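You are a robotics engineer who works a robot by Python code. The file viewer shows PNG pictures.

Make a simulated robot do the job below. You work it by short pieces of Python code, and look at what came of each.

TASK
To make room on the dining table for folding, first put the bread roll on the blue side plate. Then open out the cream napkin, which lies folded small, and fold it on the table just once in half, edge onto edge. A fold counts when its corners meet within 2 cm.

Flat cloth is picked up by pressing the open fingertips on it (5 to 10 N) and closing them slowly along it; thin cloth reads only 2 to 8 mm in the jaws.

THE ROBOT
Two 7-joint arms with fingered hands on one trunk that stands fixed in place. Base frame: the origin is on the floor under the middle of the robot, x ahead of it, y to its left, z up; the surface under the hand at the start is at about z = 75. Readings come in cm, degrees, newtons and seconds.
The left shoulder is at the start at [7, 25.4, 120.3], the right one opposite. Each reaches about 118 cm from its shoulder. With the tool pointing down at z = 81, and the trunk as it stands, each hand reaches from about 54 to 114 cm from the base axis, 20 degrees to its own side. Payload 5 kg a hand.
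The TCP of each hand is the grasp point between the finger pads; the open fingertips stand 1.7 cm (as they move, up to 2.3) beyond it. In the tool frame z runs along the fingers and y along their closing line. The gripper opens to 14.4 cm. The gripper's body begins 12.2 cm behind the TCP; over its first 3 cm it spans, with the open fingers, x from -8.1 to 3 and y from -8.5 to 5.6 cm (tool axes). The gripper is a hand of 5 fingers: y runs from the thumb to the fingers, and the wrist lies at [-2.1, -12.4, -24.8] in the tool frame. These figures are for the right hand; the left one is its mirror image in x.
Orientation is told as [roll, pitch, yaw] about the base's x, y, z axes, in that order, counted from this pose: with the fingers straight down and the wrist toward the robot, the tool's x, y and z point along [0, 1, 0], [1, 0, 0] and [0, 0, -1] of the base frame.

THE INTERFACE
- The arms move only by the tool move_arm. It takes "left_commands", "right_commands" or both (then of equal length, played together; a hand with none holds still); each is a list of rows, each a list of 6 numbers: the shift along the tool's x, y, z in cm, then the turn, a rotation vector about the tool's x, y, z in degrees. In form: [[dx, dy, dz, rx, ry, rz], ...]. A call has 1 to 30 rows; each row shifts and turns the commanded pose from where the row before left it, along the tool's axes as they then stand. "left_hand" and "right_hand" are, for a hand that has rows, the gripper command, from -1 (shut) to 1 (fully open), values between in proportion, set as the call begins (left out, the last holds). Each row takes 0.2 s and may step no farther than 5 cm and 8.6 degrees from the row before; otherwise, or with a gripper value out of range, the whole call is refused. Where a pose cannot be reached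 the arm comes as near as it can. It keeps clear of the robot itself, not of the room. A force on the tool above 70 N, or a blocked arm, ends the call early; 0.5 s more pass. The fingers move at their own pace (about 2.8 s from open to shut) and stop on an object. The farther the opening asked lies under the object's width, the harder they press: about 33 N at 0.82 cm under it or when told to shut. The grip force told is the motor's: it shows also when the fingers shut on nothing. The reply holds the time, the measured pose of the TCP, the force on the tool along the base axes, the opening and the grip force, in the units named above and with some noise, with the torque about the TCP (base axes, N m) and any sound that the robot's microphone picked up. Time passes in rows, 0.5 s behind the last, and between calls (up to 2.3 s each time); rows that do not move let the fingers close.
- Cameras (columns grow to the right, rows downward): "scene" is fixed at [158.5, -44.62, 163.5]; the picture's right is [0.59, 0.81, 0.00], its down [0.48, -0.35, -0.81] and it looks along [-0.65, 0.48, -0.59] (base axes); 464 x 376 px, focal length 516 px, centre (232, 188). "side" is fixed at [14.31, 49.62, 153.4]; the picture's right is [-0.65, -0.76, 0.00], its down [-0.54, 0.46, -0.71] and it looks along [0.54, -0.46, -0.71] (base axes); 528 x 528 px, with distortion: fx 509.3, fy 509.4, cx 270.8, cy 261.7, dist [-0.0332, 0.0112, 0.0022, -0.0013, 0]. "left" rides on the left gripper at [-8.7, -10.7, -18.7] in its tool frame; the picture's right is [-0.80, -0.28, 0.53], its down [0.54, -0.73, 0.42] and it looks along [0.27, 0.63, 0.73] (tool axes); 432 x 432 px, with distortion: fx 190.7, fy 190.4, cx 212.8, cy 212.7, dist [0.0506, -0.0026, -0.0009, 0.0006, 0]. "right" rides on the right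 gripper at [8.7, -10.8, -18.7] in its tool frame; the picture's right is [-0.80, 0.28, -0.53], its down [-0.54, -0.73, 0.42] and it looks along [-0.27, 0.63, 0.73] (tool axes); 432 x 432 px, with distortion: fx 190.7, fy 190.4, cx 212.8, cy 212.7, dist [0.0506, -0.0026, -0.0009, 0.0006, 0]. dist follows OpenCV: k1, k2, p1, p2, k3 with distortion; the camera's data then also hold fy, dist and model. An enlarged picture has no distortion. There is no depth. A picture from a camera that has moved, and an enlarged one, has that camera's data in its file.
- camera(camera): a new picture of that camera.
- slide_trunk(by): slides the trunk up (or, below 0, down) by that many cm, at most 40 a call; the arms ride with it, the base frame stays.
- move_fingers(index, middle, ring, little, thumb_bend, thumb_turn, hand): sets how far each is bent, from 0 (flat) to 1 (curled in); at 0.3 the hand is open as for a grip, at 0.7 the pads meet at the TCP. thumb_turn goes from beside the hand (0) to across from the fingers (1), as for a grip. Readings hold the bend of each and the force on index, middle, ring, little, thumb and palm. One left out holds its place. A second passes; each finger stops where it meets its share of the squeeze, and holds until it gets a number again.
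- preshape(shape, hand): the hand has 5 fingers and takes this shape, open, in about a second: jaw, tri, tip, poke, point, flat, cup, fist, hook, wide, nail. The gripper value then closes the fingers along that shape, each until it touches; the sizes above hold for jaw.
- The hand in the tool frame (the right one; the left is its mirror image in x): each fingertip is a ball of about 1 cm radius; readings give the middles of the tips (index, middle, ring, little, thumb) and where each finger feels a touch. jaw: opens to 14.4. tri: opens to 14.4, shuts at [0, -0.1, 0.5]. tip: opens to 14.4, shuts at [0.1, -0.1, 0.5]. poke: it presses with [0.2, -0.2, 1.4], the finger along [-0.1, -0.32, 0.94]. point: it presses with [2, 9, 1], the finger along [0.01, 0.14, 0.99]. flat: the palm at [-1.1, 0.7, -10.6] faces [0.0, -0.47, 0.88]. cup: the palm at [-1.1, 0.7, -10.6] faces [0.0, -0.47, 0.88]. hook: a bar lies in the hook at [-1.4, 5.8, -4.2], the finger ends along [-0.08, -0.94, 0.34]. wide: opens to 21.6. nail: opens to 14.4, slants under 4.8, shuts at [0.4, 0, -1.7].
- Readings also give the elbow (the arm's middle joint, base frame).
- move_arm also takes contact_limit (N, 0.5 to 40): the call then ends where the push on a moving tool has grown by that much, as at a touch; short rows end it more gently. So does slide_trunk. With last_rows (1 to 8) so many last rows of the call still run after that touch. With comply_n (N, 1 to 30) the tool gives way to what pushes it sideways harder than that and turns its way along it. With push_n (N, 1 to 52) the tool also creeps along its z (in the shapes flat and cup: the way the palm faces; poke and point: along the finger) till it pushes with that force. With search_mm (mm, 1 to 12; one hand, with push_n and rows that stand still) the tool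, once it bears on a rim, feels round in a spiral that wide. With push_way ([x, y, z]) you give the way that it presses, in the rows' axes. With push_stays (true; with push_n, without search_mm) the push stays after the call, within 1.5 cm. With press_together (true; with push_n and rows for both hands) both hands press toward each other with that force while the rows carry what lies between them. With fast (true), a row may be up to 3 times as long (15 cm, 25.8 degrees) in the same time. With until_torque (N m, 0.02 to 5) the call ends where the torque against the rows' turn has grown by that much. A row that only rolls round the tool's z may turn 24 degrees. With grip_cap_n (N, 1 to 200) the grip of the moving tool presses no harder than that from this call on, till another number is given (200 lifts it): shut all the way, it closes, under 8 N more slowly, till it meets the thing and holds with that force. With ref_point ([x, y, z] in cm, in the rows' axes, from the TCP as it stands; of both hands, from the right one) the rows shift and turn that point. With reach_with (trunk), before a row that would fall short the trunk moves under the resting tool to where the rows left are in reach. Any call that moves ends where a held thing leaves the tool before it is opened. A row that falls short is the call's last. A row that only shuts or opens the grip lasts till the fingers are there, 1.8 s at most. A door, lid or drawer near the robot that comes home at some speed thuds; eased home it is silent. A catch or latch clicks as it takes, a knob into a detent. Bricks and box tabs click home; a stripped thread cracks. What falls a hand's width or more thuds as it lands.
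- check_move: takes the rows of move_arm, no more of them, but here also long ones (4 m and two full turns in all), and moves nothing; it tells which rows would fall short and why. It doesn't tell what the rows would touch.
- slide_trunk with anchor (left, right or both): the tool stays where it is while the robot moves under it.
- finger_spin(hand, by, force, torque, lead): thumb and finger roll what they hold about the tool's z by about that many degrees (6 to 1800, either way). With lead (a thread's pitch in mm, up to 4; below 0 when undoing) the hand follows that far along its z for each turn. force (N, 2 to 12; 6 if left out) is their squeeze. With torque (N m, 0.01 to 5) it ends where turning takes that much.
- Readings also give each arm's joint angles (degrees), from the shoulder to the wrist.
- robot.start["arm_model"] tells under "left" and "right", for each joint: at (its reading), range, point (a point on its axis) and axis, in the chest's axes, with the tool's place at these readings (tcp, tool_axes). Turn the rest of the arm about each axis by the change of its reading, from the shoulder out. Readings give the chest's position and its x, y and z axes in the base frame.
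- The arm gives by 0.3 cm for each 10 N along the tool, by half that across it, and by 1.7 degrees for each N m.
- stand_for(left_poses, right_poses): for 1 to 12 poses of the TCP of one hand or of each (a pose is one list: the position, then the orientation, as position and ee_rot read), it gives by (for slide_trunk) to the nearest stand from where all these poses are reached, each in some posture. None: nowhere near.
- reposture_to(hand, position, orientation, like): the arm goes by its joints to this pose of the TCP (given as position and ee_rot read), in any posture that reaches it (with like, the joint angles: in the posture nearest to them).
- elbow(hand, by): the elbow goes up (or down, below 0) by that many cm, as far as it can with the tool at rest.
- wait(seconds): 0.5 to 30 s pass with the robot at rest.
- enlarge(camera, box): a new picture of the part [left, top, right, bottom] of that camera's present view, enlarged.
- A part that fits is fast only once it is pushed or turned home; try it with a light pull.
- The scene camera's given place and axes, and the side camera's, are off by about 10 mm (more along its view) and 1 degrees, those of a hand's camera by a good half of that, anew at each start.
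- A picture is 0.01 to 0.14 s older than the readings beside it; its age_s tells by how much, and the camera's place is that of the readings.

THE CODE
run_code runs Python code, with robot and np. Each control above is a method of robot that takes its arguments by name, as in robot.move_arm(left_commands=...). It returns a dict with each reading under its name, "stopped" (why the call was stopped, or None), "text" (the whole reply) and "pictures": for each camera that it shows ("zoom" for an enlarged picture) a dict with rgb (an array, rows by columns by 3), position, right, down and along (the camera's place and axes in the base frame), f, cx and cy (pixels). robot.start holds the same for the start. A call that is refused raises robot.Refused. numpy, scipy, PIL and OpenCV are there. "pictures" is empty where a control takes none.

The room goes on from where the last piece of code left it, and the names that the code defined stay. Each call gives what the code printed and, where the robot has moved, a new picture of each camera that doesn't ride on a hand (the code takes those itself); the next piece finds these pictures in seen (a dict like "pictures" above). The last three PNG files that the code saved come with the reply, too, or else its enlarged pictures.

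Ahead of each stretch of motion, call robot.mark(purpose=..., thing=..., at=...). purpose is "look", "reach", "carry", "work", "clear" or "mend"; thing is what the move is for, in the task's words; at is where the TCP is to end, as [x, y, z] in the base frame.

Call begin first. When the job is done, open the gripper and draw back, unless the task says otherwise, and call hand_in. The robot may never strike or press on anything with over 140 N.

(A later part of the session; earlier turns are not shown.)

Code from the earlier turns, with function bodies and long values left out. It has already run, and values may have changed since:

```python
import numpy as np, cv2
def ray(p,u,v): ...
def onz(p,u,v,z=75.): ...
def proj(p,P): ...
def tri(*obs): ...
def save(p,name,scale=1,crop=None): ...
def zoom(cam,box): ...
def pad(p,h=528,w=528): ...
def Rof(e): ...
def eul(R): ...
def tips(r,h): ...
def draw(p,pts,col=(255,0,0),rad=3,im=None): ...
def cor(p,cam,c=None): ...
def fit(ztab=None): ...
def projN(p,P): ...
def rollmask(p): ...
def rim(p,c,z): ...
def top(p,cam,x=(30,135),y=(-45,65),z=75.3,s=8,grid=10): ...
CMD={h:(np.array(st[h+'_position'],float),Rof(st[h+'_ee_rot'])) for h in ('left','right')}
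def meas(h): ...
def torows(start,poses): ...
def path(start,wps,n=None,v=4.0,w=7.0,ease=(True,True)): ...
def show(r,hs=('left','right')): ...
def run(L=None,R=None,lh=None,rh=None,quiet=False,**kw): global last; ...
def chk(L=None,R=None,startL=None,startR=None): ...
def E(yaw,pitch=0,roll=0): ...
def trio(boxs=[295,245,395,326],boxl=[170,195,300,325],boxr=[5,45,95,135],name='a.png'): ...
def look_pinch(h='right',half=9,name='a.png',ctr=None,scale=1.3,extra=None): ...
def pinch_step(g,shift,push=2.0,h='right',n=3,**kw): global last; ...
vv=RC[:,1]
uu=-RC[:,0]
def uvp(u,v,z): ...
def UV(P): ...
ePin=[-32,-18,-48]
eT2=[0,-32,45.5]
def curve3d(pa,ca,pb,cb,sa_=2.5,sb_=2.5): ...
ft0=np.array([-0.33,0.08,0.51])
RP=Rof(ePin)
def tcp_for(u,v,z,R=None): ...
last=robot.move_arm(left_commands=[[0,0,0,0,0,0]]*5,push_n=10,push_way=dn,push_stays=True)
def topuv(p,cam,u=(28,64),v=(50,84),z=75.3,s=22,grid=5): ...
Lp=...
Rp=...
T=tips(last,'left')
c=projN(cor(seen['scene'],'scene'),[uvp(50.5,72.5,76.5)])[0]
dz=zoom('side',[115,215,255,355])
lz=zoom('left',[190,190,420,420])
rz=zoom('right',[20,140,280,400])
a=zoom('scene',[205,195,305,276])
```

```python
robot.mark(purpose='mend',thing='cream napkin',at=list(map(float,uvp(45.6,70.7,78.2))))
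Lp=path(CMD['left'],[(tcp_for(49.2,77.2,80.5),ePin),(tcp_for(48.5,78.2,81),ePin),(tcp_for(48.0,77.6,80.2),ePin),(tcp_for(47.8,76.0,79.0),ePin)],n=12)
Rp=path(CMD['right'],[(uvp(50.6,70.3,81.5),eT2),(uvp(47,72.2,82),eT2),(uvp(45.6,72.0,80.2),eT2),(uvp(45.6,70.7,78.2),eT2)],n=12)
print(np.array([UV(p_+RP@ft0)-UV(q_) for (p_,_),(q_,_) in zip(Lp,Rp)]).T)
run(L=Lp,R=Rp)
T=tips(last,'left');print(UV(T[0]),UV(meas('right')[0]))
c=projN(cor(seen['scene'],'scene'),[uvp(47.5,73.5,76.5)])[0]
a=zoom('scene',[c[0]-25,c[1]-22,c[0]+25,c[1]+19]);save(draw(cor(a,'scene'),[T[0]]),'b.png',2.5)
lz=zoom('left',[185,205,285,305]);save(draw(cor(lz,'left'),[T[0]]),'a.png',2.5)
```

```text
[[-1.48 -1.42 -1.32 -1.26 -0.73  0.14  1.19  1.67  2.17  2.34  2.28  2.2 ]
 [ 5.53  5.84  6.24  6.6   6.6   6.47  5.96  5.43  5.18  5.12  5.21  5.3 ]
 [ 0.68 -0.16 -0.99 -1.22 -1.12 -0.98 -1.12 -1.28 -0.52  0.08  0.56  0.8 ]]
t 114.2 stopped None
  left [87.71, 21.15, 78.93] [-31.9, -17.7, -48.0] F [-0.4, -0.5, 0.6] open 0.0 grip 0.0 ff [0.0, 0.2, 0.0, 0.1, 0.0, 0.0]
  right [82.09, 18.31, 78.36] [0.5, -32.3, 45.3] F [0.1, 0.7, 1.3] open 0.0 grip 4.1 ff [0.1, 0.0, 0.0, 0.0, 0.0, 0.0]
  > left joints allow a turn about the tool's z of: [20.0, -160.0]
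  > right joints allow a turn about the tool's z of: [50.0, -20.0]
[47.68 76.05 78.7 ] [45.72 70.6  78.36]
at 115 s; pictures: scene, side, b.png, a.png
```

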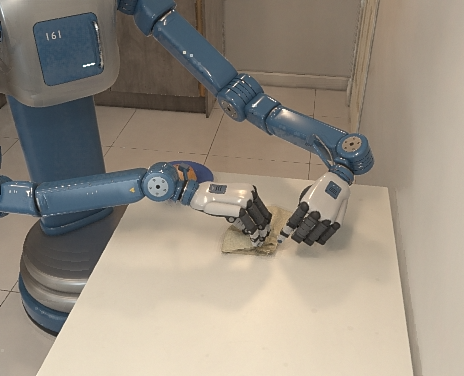

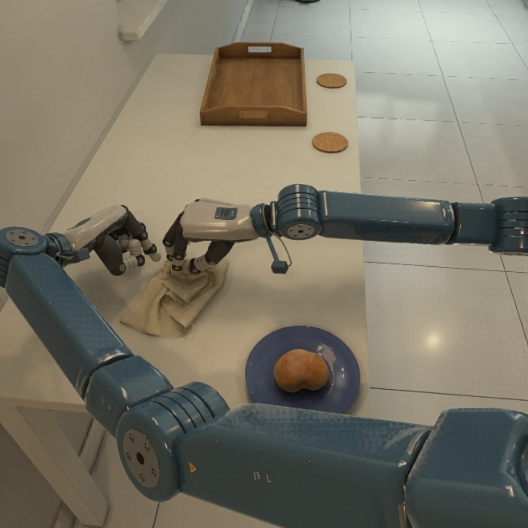

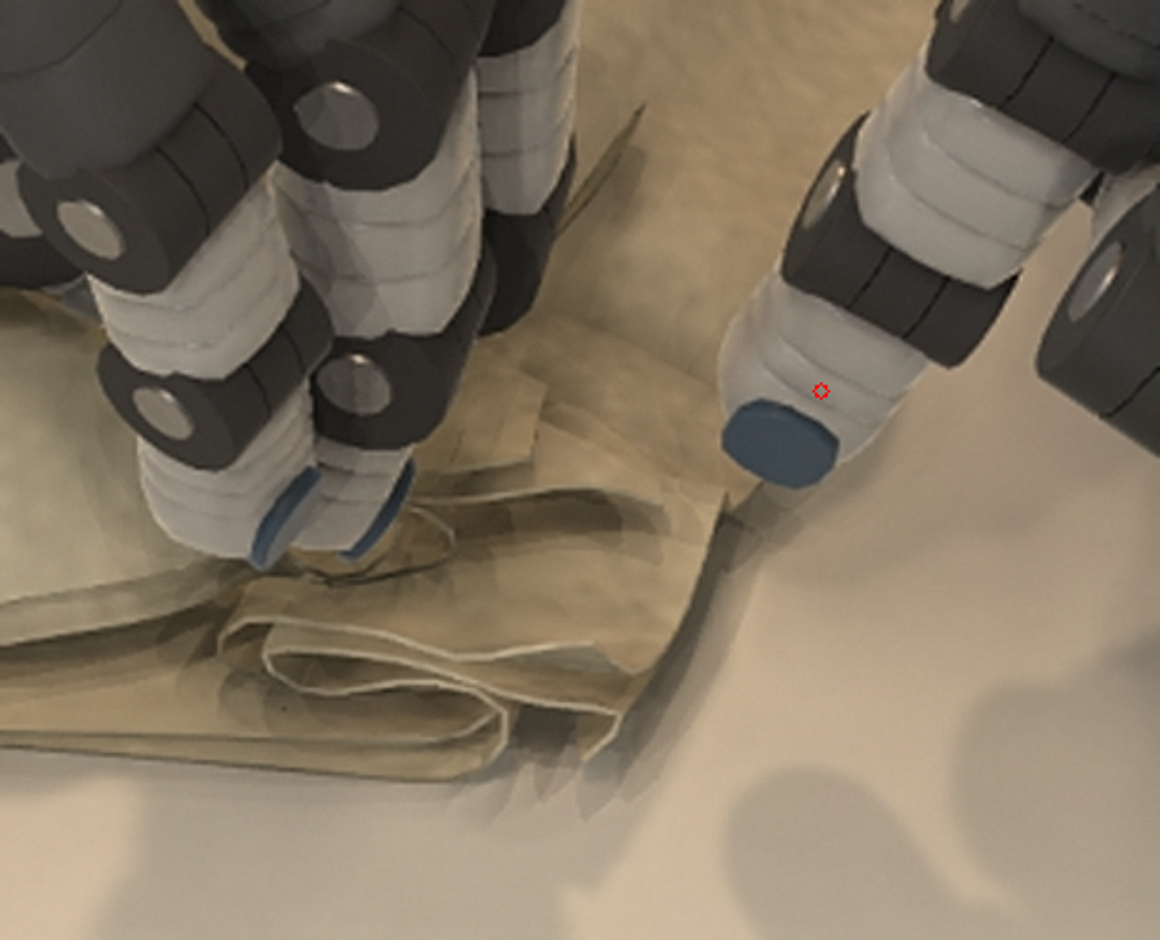

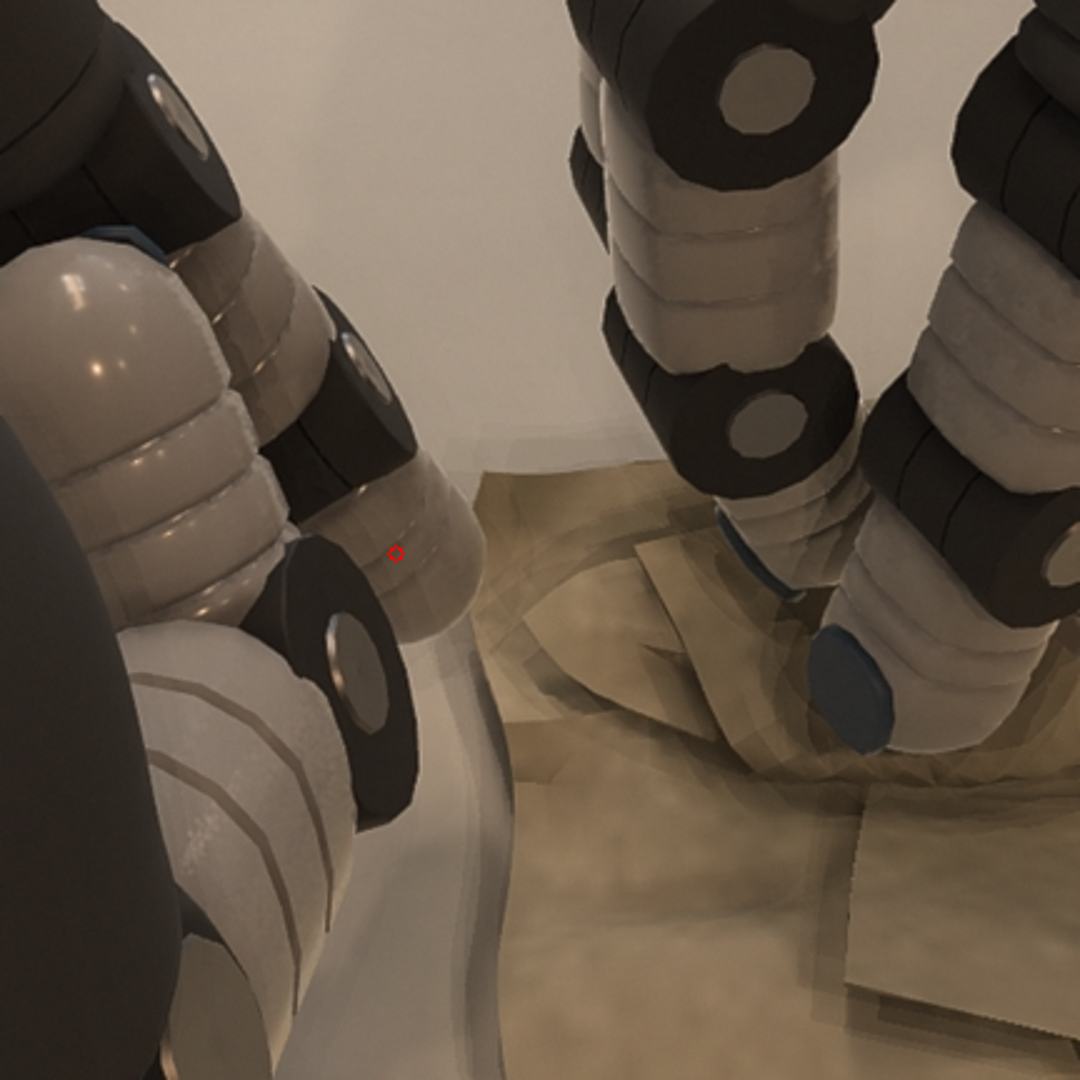

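```python
sa=cor(a,'scene');la=cor(lz,'left')
for n_,s_,l_ in (('L2c',(662,503),(524,618)),('L1c',(533,462),(636,545)),('L1far',(547,385),(738,755)),('L2far',(548,405),(715,740)),('L3c',(635,672),(484,473)),('L2top',(580,488),(600,562))):
    X,e=tri((sa,s_[0]/2.5,s_[1]/2.5),(la,l_[0]/2.5,l_[1]/2.5));print(n_,UV(X),e)
print(np.array([UV(t) for t in tips(last,'right')]))
```

```text
L2c [47.79 74.51 76.95] [0.07, 0.07]
L1c [47.88 73.08 77.43] [0.05, 0.05]
L1far [45.5  73.03 76.45] [0.05, 0.05]
L2far [45.8  73.11 76.41] [0.09, 0.09]
L3c [50.29 74.24 76.84] [0.16, 0.16]
L2top [47.98 73.55 77.23] [0.01, 0.01]
[[44.72 71.23 78.06]
 [47.3  71.15 78.08]
 [49.64 70.85 78.33]
 [51.81 70.16 80.  ]
 [45.77 69.67 77.19]]
at 115 s; pictures: none, as the robot has not moved
```

```python
robot.mark(purpose='work',thing='cream napkin',at=list(map(float,tcp_for(47.2,73.4,76.3))))
off=UV(T[0])-UV(CMD['left'][0]+RP@ft0);print(off)
Lp=path(CMD['left'],[(tcp_for(47.3,74.6,78.8),ePin),(tcp_for(47.25,73.75,78.2),ePin)],n=4)
Rp=path(CMD['right'],[(CMD['right'][0]-[0,0,0.5],eT2)],n=4)
run(L=Lp,R=Rp)
T=tips(last,'left');print(UV(T[0]),UV(meas('right')[0]))
a=zoom('scene',[c[0]-25,c[1]-22,c[0]+25,c[1]+19]);save(draw(cor(a,'scene'),[T[0]]),'b.png',2.5)
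lz=zoom('left',[185,205,285,305]);save(draw(cor(lz,'left'),[T[0]]),'a.png',2.5)
```

```text
[-0.12  0.05 -0.3 ]
t 116.1 stopped None
  left [85.69, 19.83, 78.12] [-31.9, -17.8, -48.0] F [0.0, -0.1, 0.2] open 0.0 grip 0.1 ff [0.0, 0.0, 0.0, 0.1, 0.0, 0.0]
  right [82.06, 18.4, 77.84] [0.5, -32.2, 45.3] F [0.2, -0.4, 2.6] open 0.0 grip 3.9 ff [0.0, 0.0, 0.1, 0.0, 0.1, 0.0]
  > left joints allow a turn about the tool's z of: [20.0, -170.0]
  > right joints allow a turn about the tool's z of: [50.0, -20.0]
[47.17 73.69 77.89] [45.63 70.64 77.84]
at 116 s; pictures: scene, side, b.png, a.png
```

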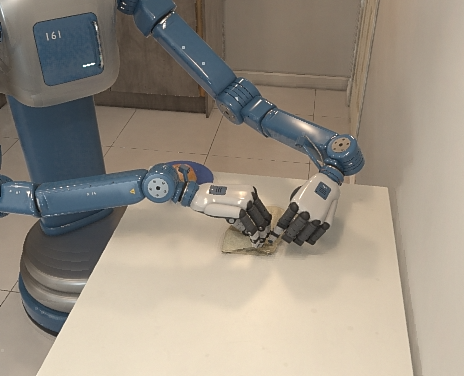

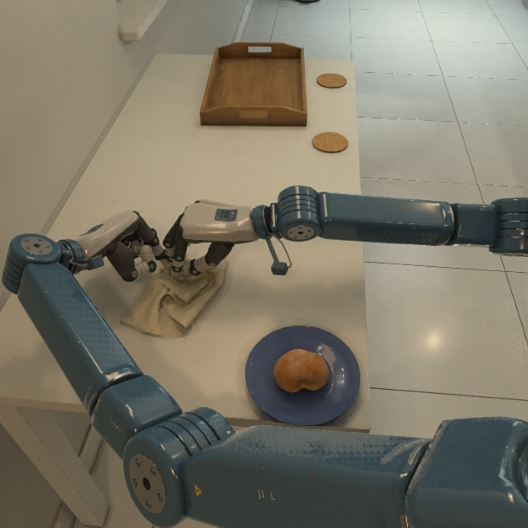

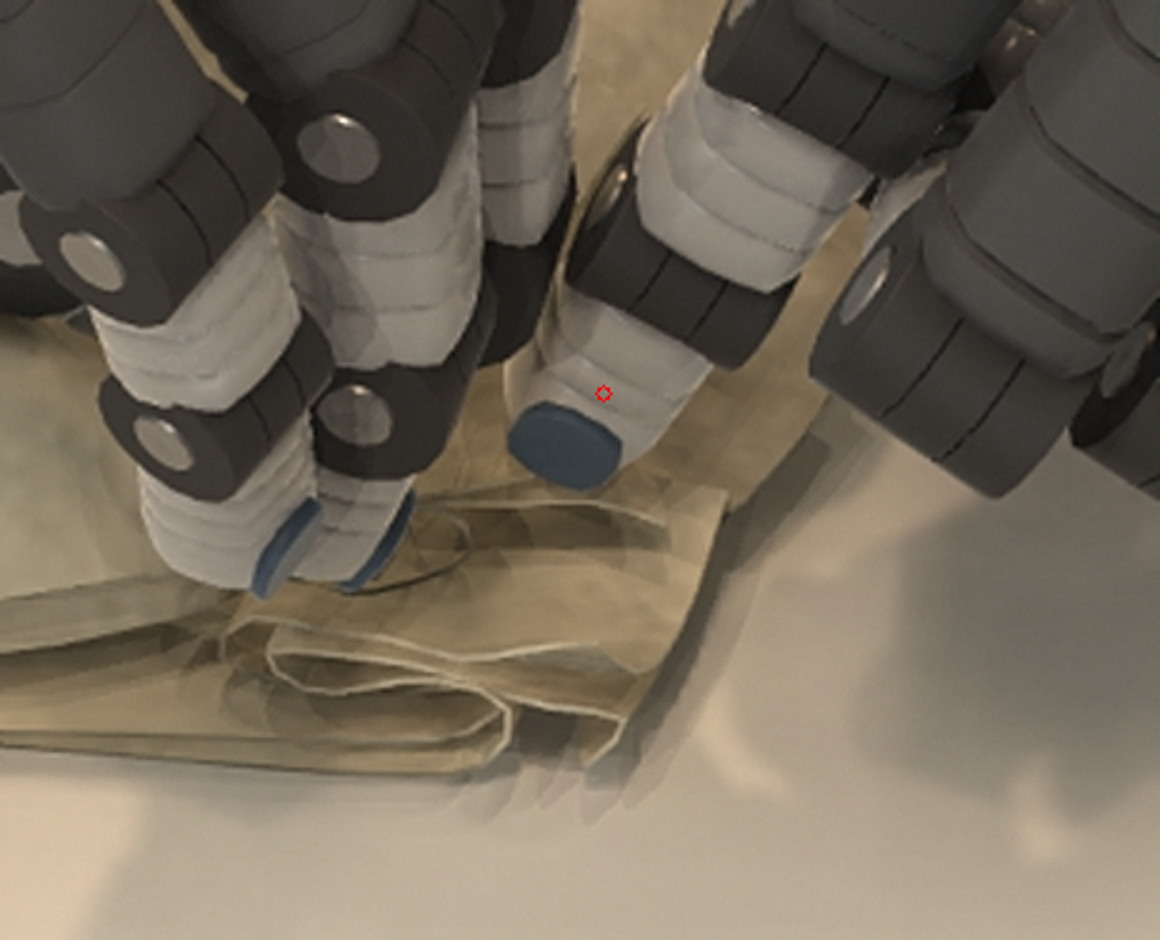

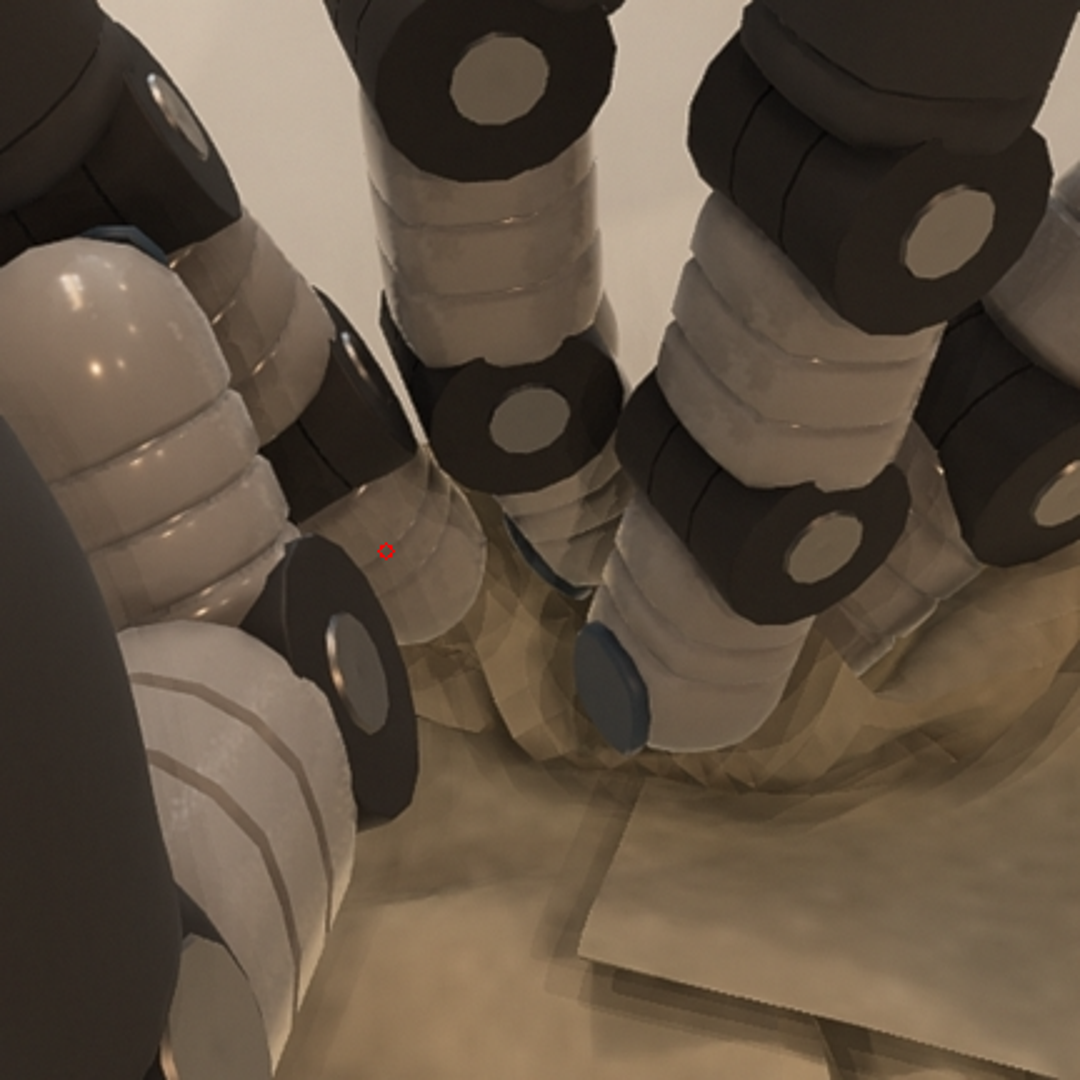

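```python
c0=CMD['left'][0].copy()
ps=[(c0-dv*vv-[0,0,dz],RP) for dv,dz in ((.02,.4),(.08,.8),(.15,1.1),(.2,1.35),(.2,1.55),(.2,1.75),(.2,1.95),(.2,2.15),(.2,2.35))]
out=run(L=ps,contact_limit=6)
T=tips(last,'left');print(UV(T[0]),last['left_fingertips'][0],last['right_ft_force'])
a=zoom('scene',[c[0]-25,c[1]-22,c[0]+25,c[1]+19]);save(draw(cor(a,'scene'),[T[0]]),'b.png',2.5)
lz=zoom('left',[185,205,285,305]);save(draw(cor(lz,'left'),[T[0]]),'a.png',2.5)
```

```text
t 118.5 stopped stopped in row 9 (left hand): the force on the tool changed by as much as was asked; the commanded pose now lies on the row's line, as far along as the tool got
  left [85.54, 19.77, 76.46] [-32.0, -18.0, -48.1] F [0.6, -0.7, 2.2] open 0.0 grip 0.1 ff [0.1, 0.0, 0.0, 0.1, 0.0, 0.0]
  > left joints allow a turn about the tool's z of: [20.0, -170.0]
  > stopped in row 9 (left hand): the force on the tool changed by as much as was asked; the commanded pose now lies on the row's line, as far along as the tool got
[47.19 73.58 76.31] [-0.32, 0.02, 0.39] [-0.3, 0.5, 1.8]
at 119 s; pictures: scene, side, b.png, a.png
```

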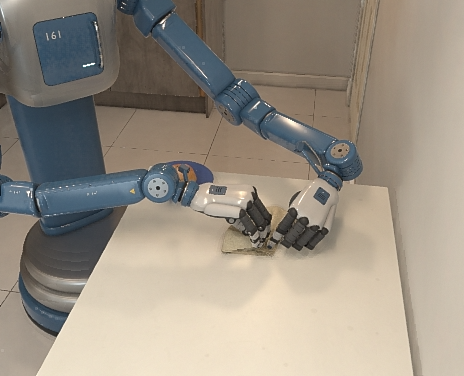

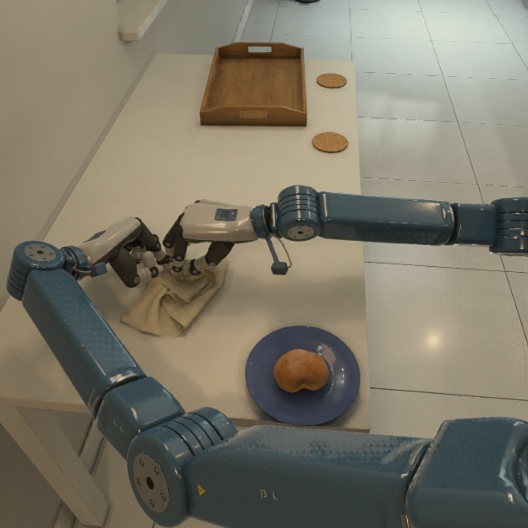

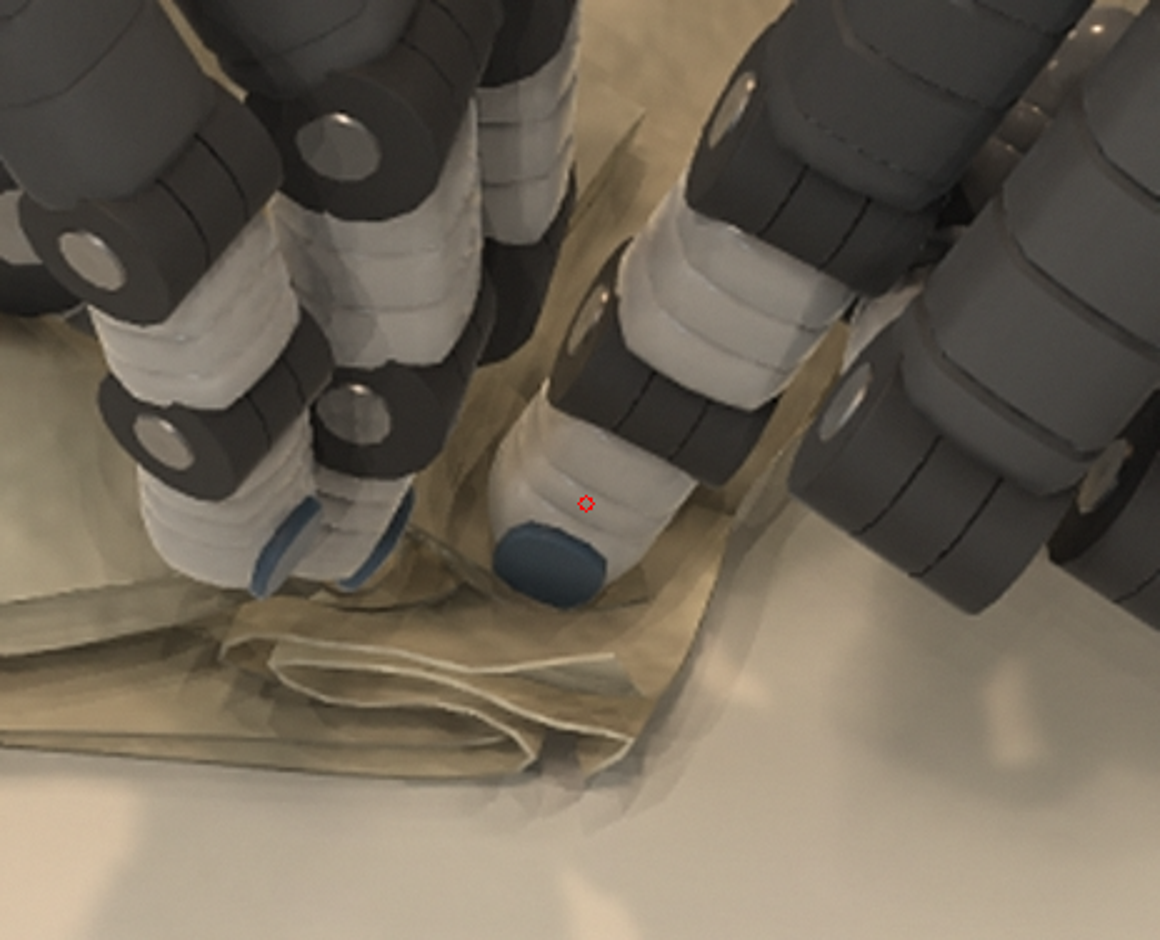

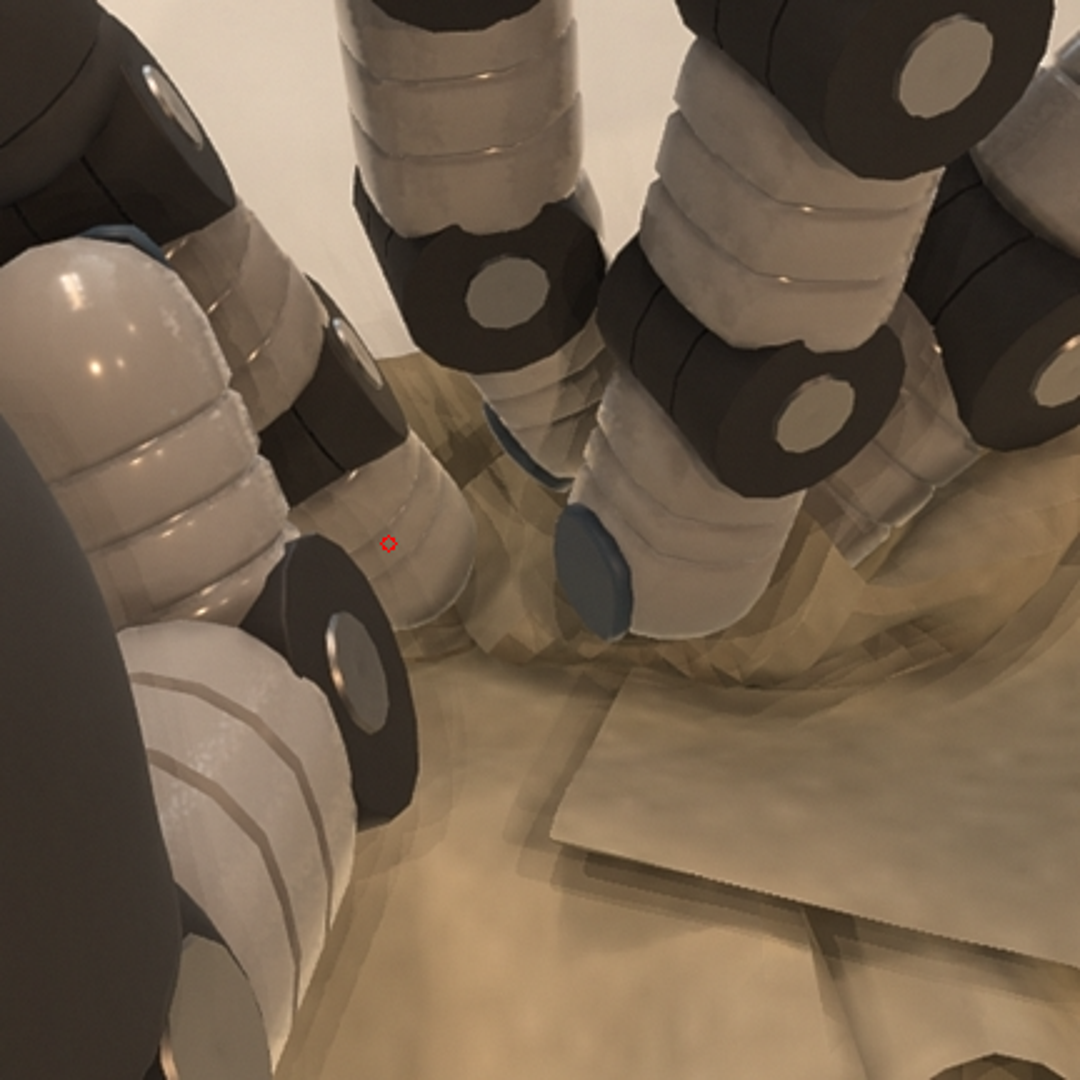

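```python
dn=(CMD['left'][1].T@np.array([0,0,-1.])).tolist()
last=robot.move_arm(left_commands=[[0,0,0,0,0,0]]*5,push_n=9,push_way=dn,push_stays=True);show(last,['left']);CMD['left']=meas('left')
print(last['left_mean force'],UV(tips(last,'left')[0]))
p0=CMD['right'][0].copy()
robot.mark(purpose='work',thing='cream napkin',at=list(map(float,p0-1.6*vv-0.4*uu+[0,0,1.6])))
run(R=[CMD['right']]*2+path(CMD['right'],[(p0-1.6*vv-0.4*uu+[0,0,1.6],eT2)],n=8),grip_cap_n=1.0)
show(last,['left'])
a=zoom('scene',[c[0]-32,c[1]-24,c[0]+18,c[1]+17]);save(a,'b.png',2.5)
lz=zoom('left',[195,195,305,305]);save(lz,'a.png',2.5)
```

```text
t 122.9 stopped None
  left [85.73, 19.69, 76.33] [-32.0, -18.1, -47.9] F [0.9, -0.6, 8.8] open 0.0 grip 0.0 ff [0.1, 0.0, 0.1, 0.0, 0.0, 0.0]
  > left joints allow a turn about the tool's z of: [20.0, -170.0]
[0.46, 0.29, 7.08] [47.51 73.62 76.18]
t 125.2 stopped None
  right [80.73, 17.45, 79.59] [0.3, -32.2, 45.4] F [1.2, 0.9, -0.8] open 0.0 grip 0.9 ff [0.0, 0.0, 0.0, 0.1, 0.1, 0.0]
  > right joints allow a turn about the tool's z of: [50.0, -20.0]
t 125.2 stopped None
  left [85.45, 19.68, 76.41] [-32.1, -18.0, -48.0] F [-0.3, -1.6, 8.6] open 0.0 grip 0.0 ff [0.0, 0.1, 0.0, 0.1, 0.0, 0.0]
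  > right joints allow a turn about the tool's z of: [50.0, -20.0]
at 126 s; pictures: scene, side, b.png, a.png
```

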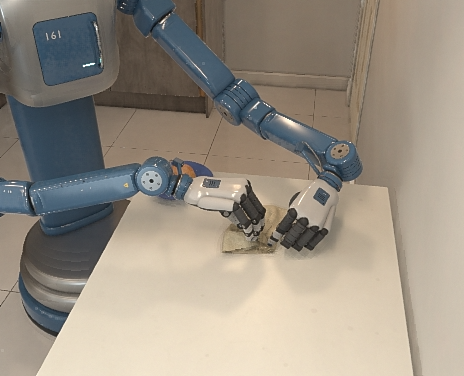

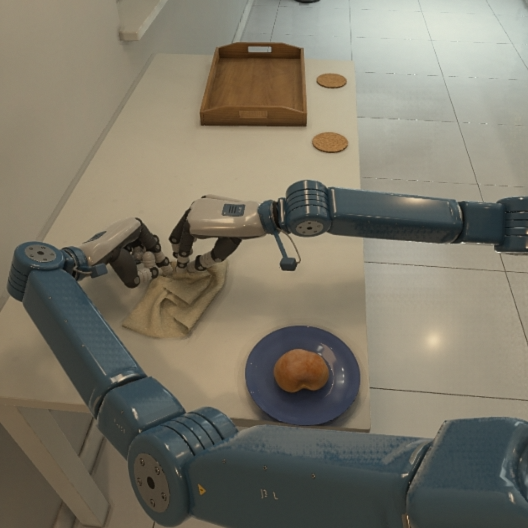

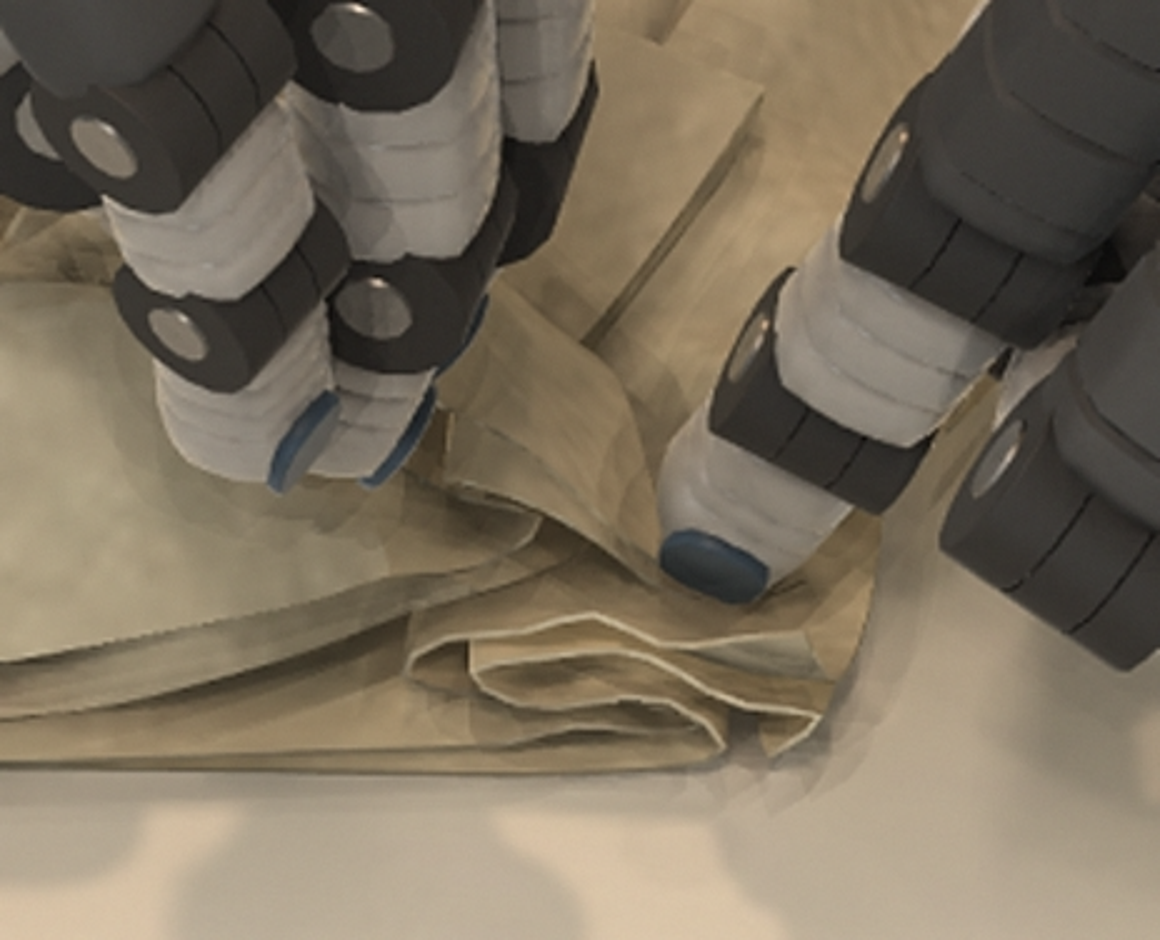

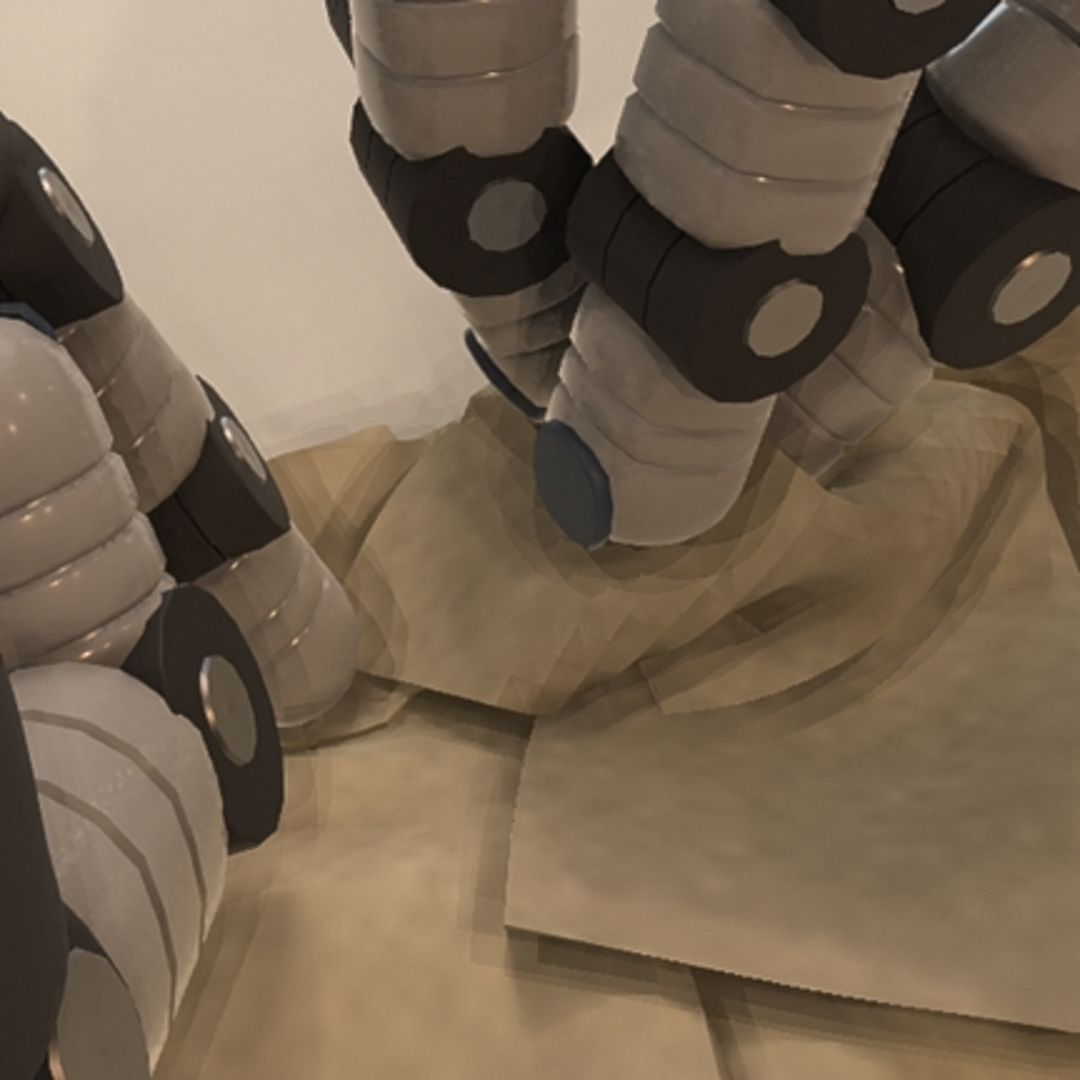

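```python
last=robot.wait(seconds=1.5);print(last['right_mean force'],last['left_mean force'],last['right_gripper_force'],last['right_fingertips'])
o=look_pinch(half=4.5,ctr=uvp(46.3,71.5,77),scale=1.4)
```

```text
[1.13, 0.33, -0.67] [-1.21, -0.45, 8.6] 1.4 [[0.91, 0.58, 0.69], [-1.5, 0.3, 0.64], [-3.92, 0.21, 0.13], [-6.08, 0.52, -1.66], [-0.16, -1.21, 0.52]]
at 128 s; pictures: scene, side, a.png
```

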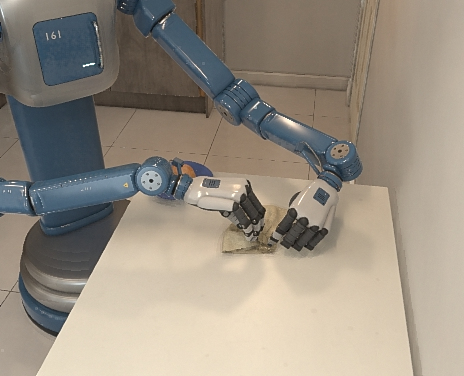

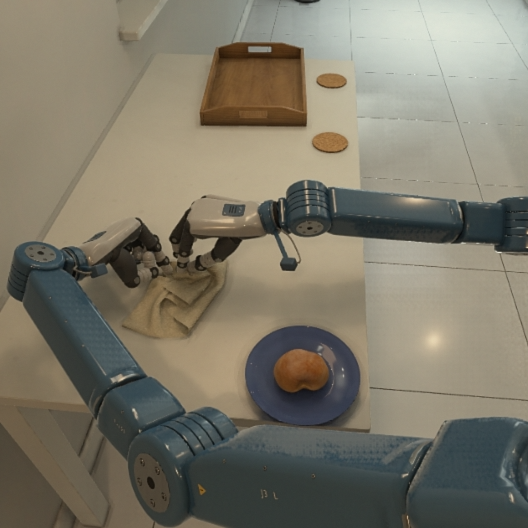

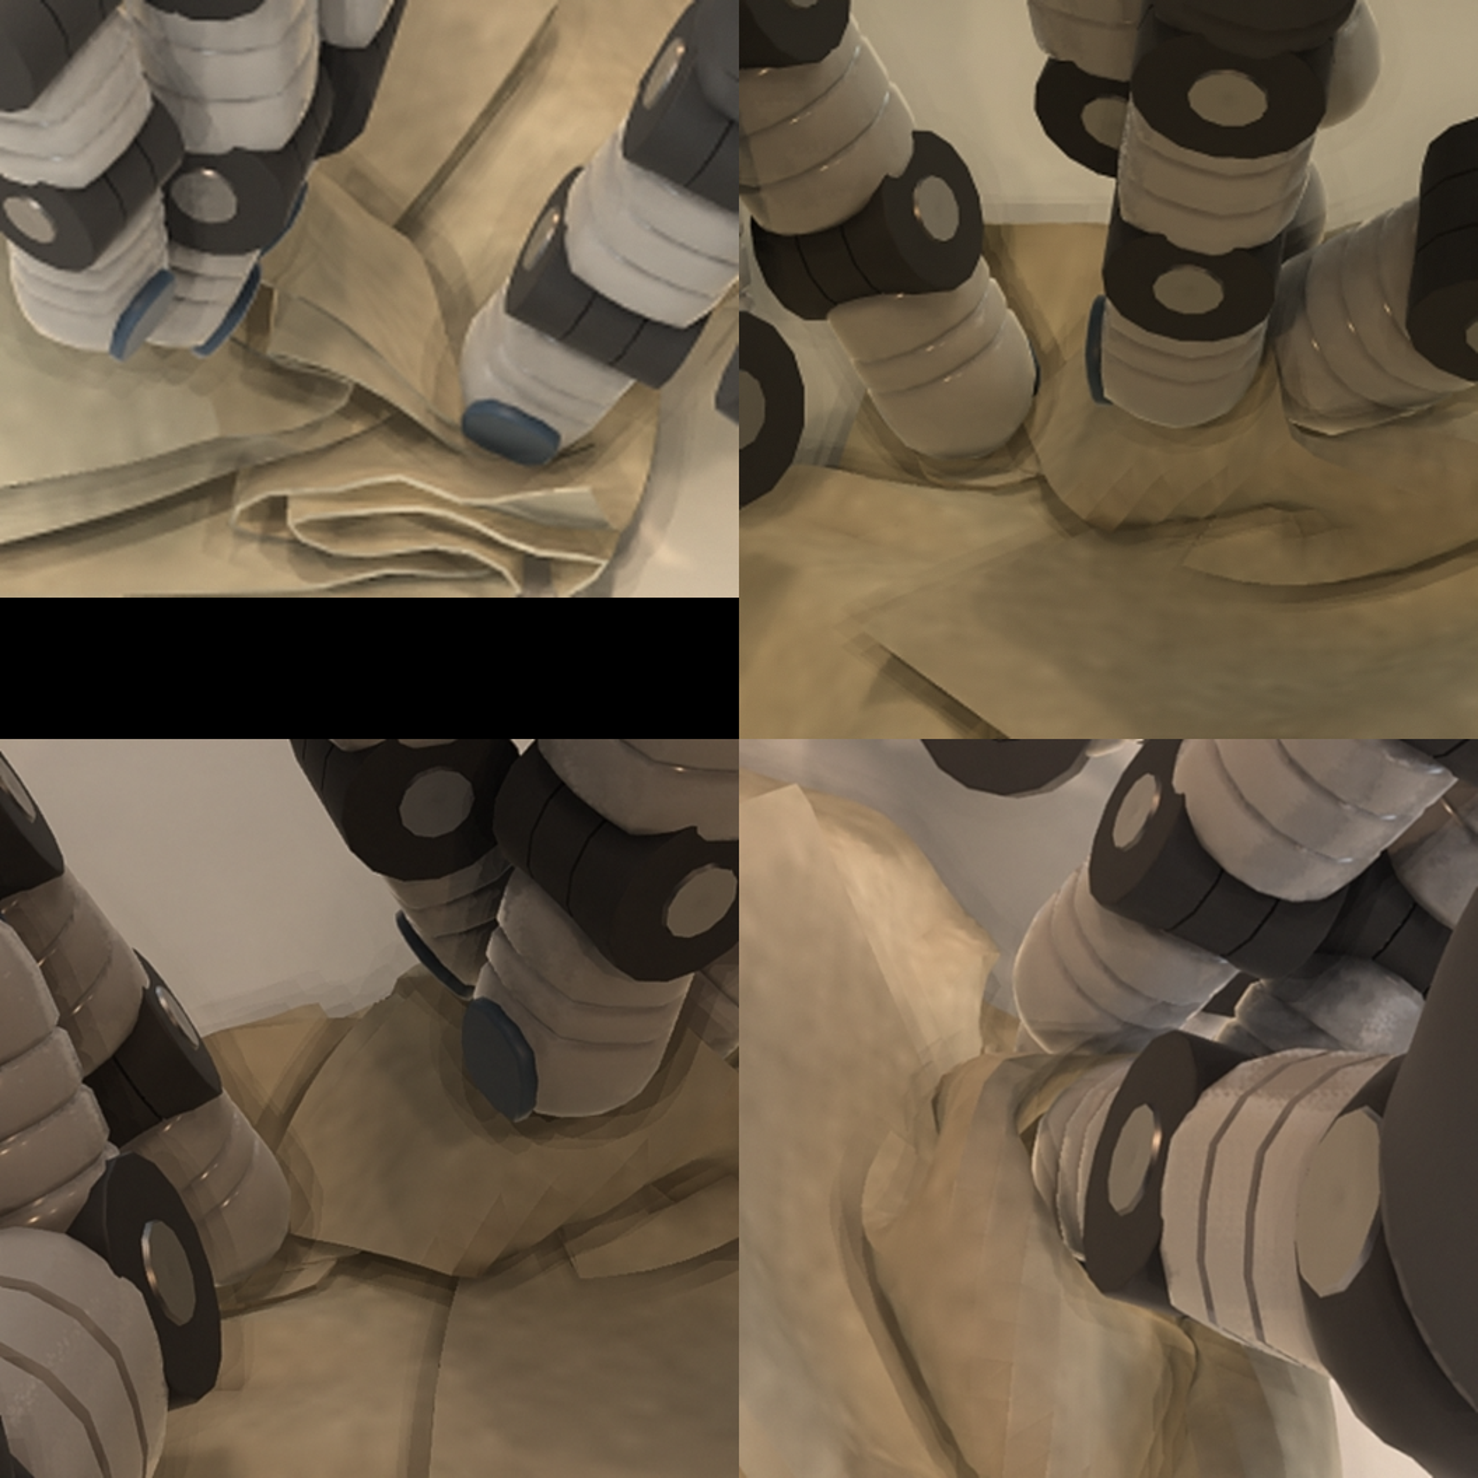

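```python
CMD['left']=meas('left')
robot.mark(purpose='mend',thing='cream napkin',at=list(map(float,CMD['left'][0]+0.8*vv)))
p0=CMD['right'][0].copy();c0=CMD['left'][0].copy()
Rp=path(CMD['right'],[(p0+0.2*vv-[0,0,1.2],eT2)],n=5)
Lp=[CMD['left']]*2+path(CMD['left'],[(c0+0.3*vv+[0,0,1.5],ePin),(c0+1.6*vv+[0,0,2.5],ePin)],n=5)
run(L=Lp,R=Rp)
T=tips(last,'left');print(UV(T[0]),UV(meas('right')[0]))
a=zoom('scene',[c[0]-28,c[1]-24,c[0]+22,c[1]+17]);save(draw(cor(a,'scene'),[T[0]]),'b.png',2.5)
lz=zoom('left',[190,200,290,300]);save(draw(cor(lz,'left'),[T[0]]),'a.png',2.5)
```

```text
t 129.7 stopped None
  left [86.58, 20.77, 78.45] [-32.0, -17.9, -48.0] F [-0.1, -0.4, 0.0] open 0.0 grip 0.2 ff [0.0, 0.1, 0.0, 0.0, 0.0, 0.0]
  right [80.86, 17.64, 78.33] [0.4, -32.3, 45.3] F [-0.4, -0.5, 0.6] open 0.0 grip 1.4 ff [0.0, 0.1, 0.0, 0.1, 0.0, 0.0]
  > left joints allow a turn about the tool's z of: [20.0, -160.0]
  > right joints allow a turn about the tool's z of: [50.0, -20.0]
[47.32 75.04 78.25] [45.31 69.26 78.33]
at 130 s; pictures: scene, side, b.png, a.png
```

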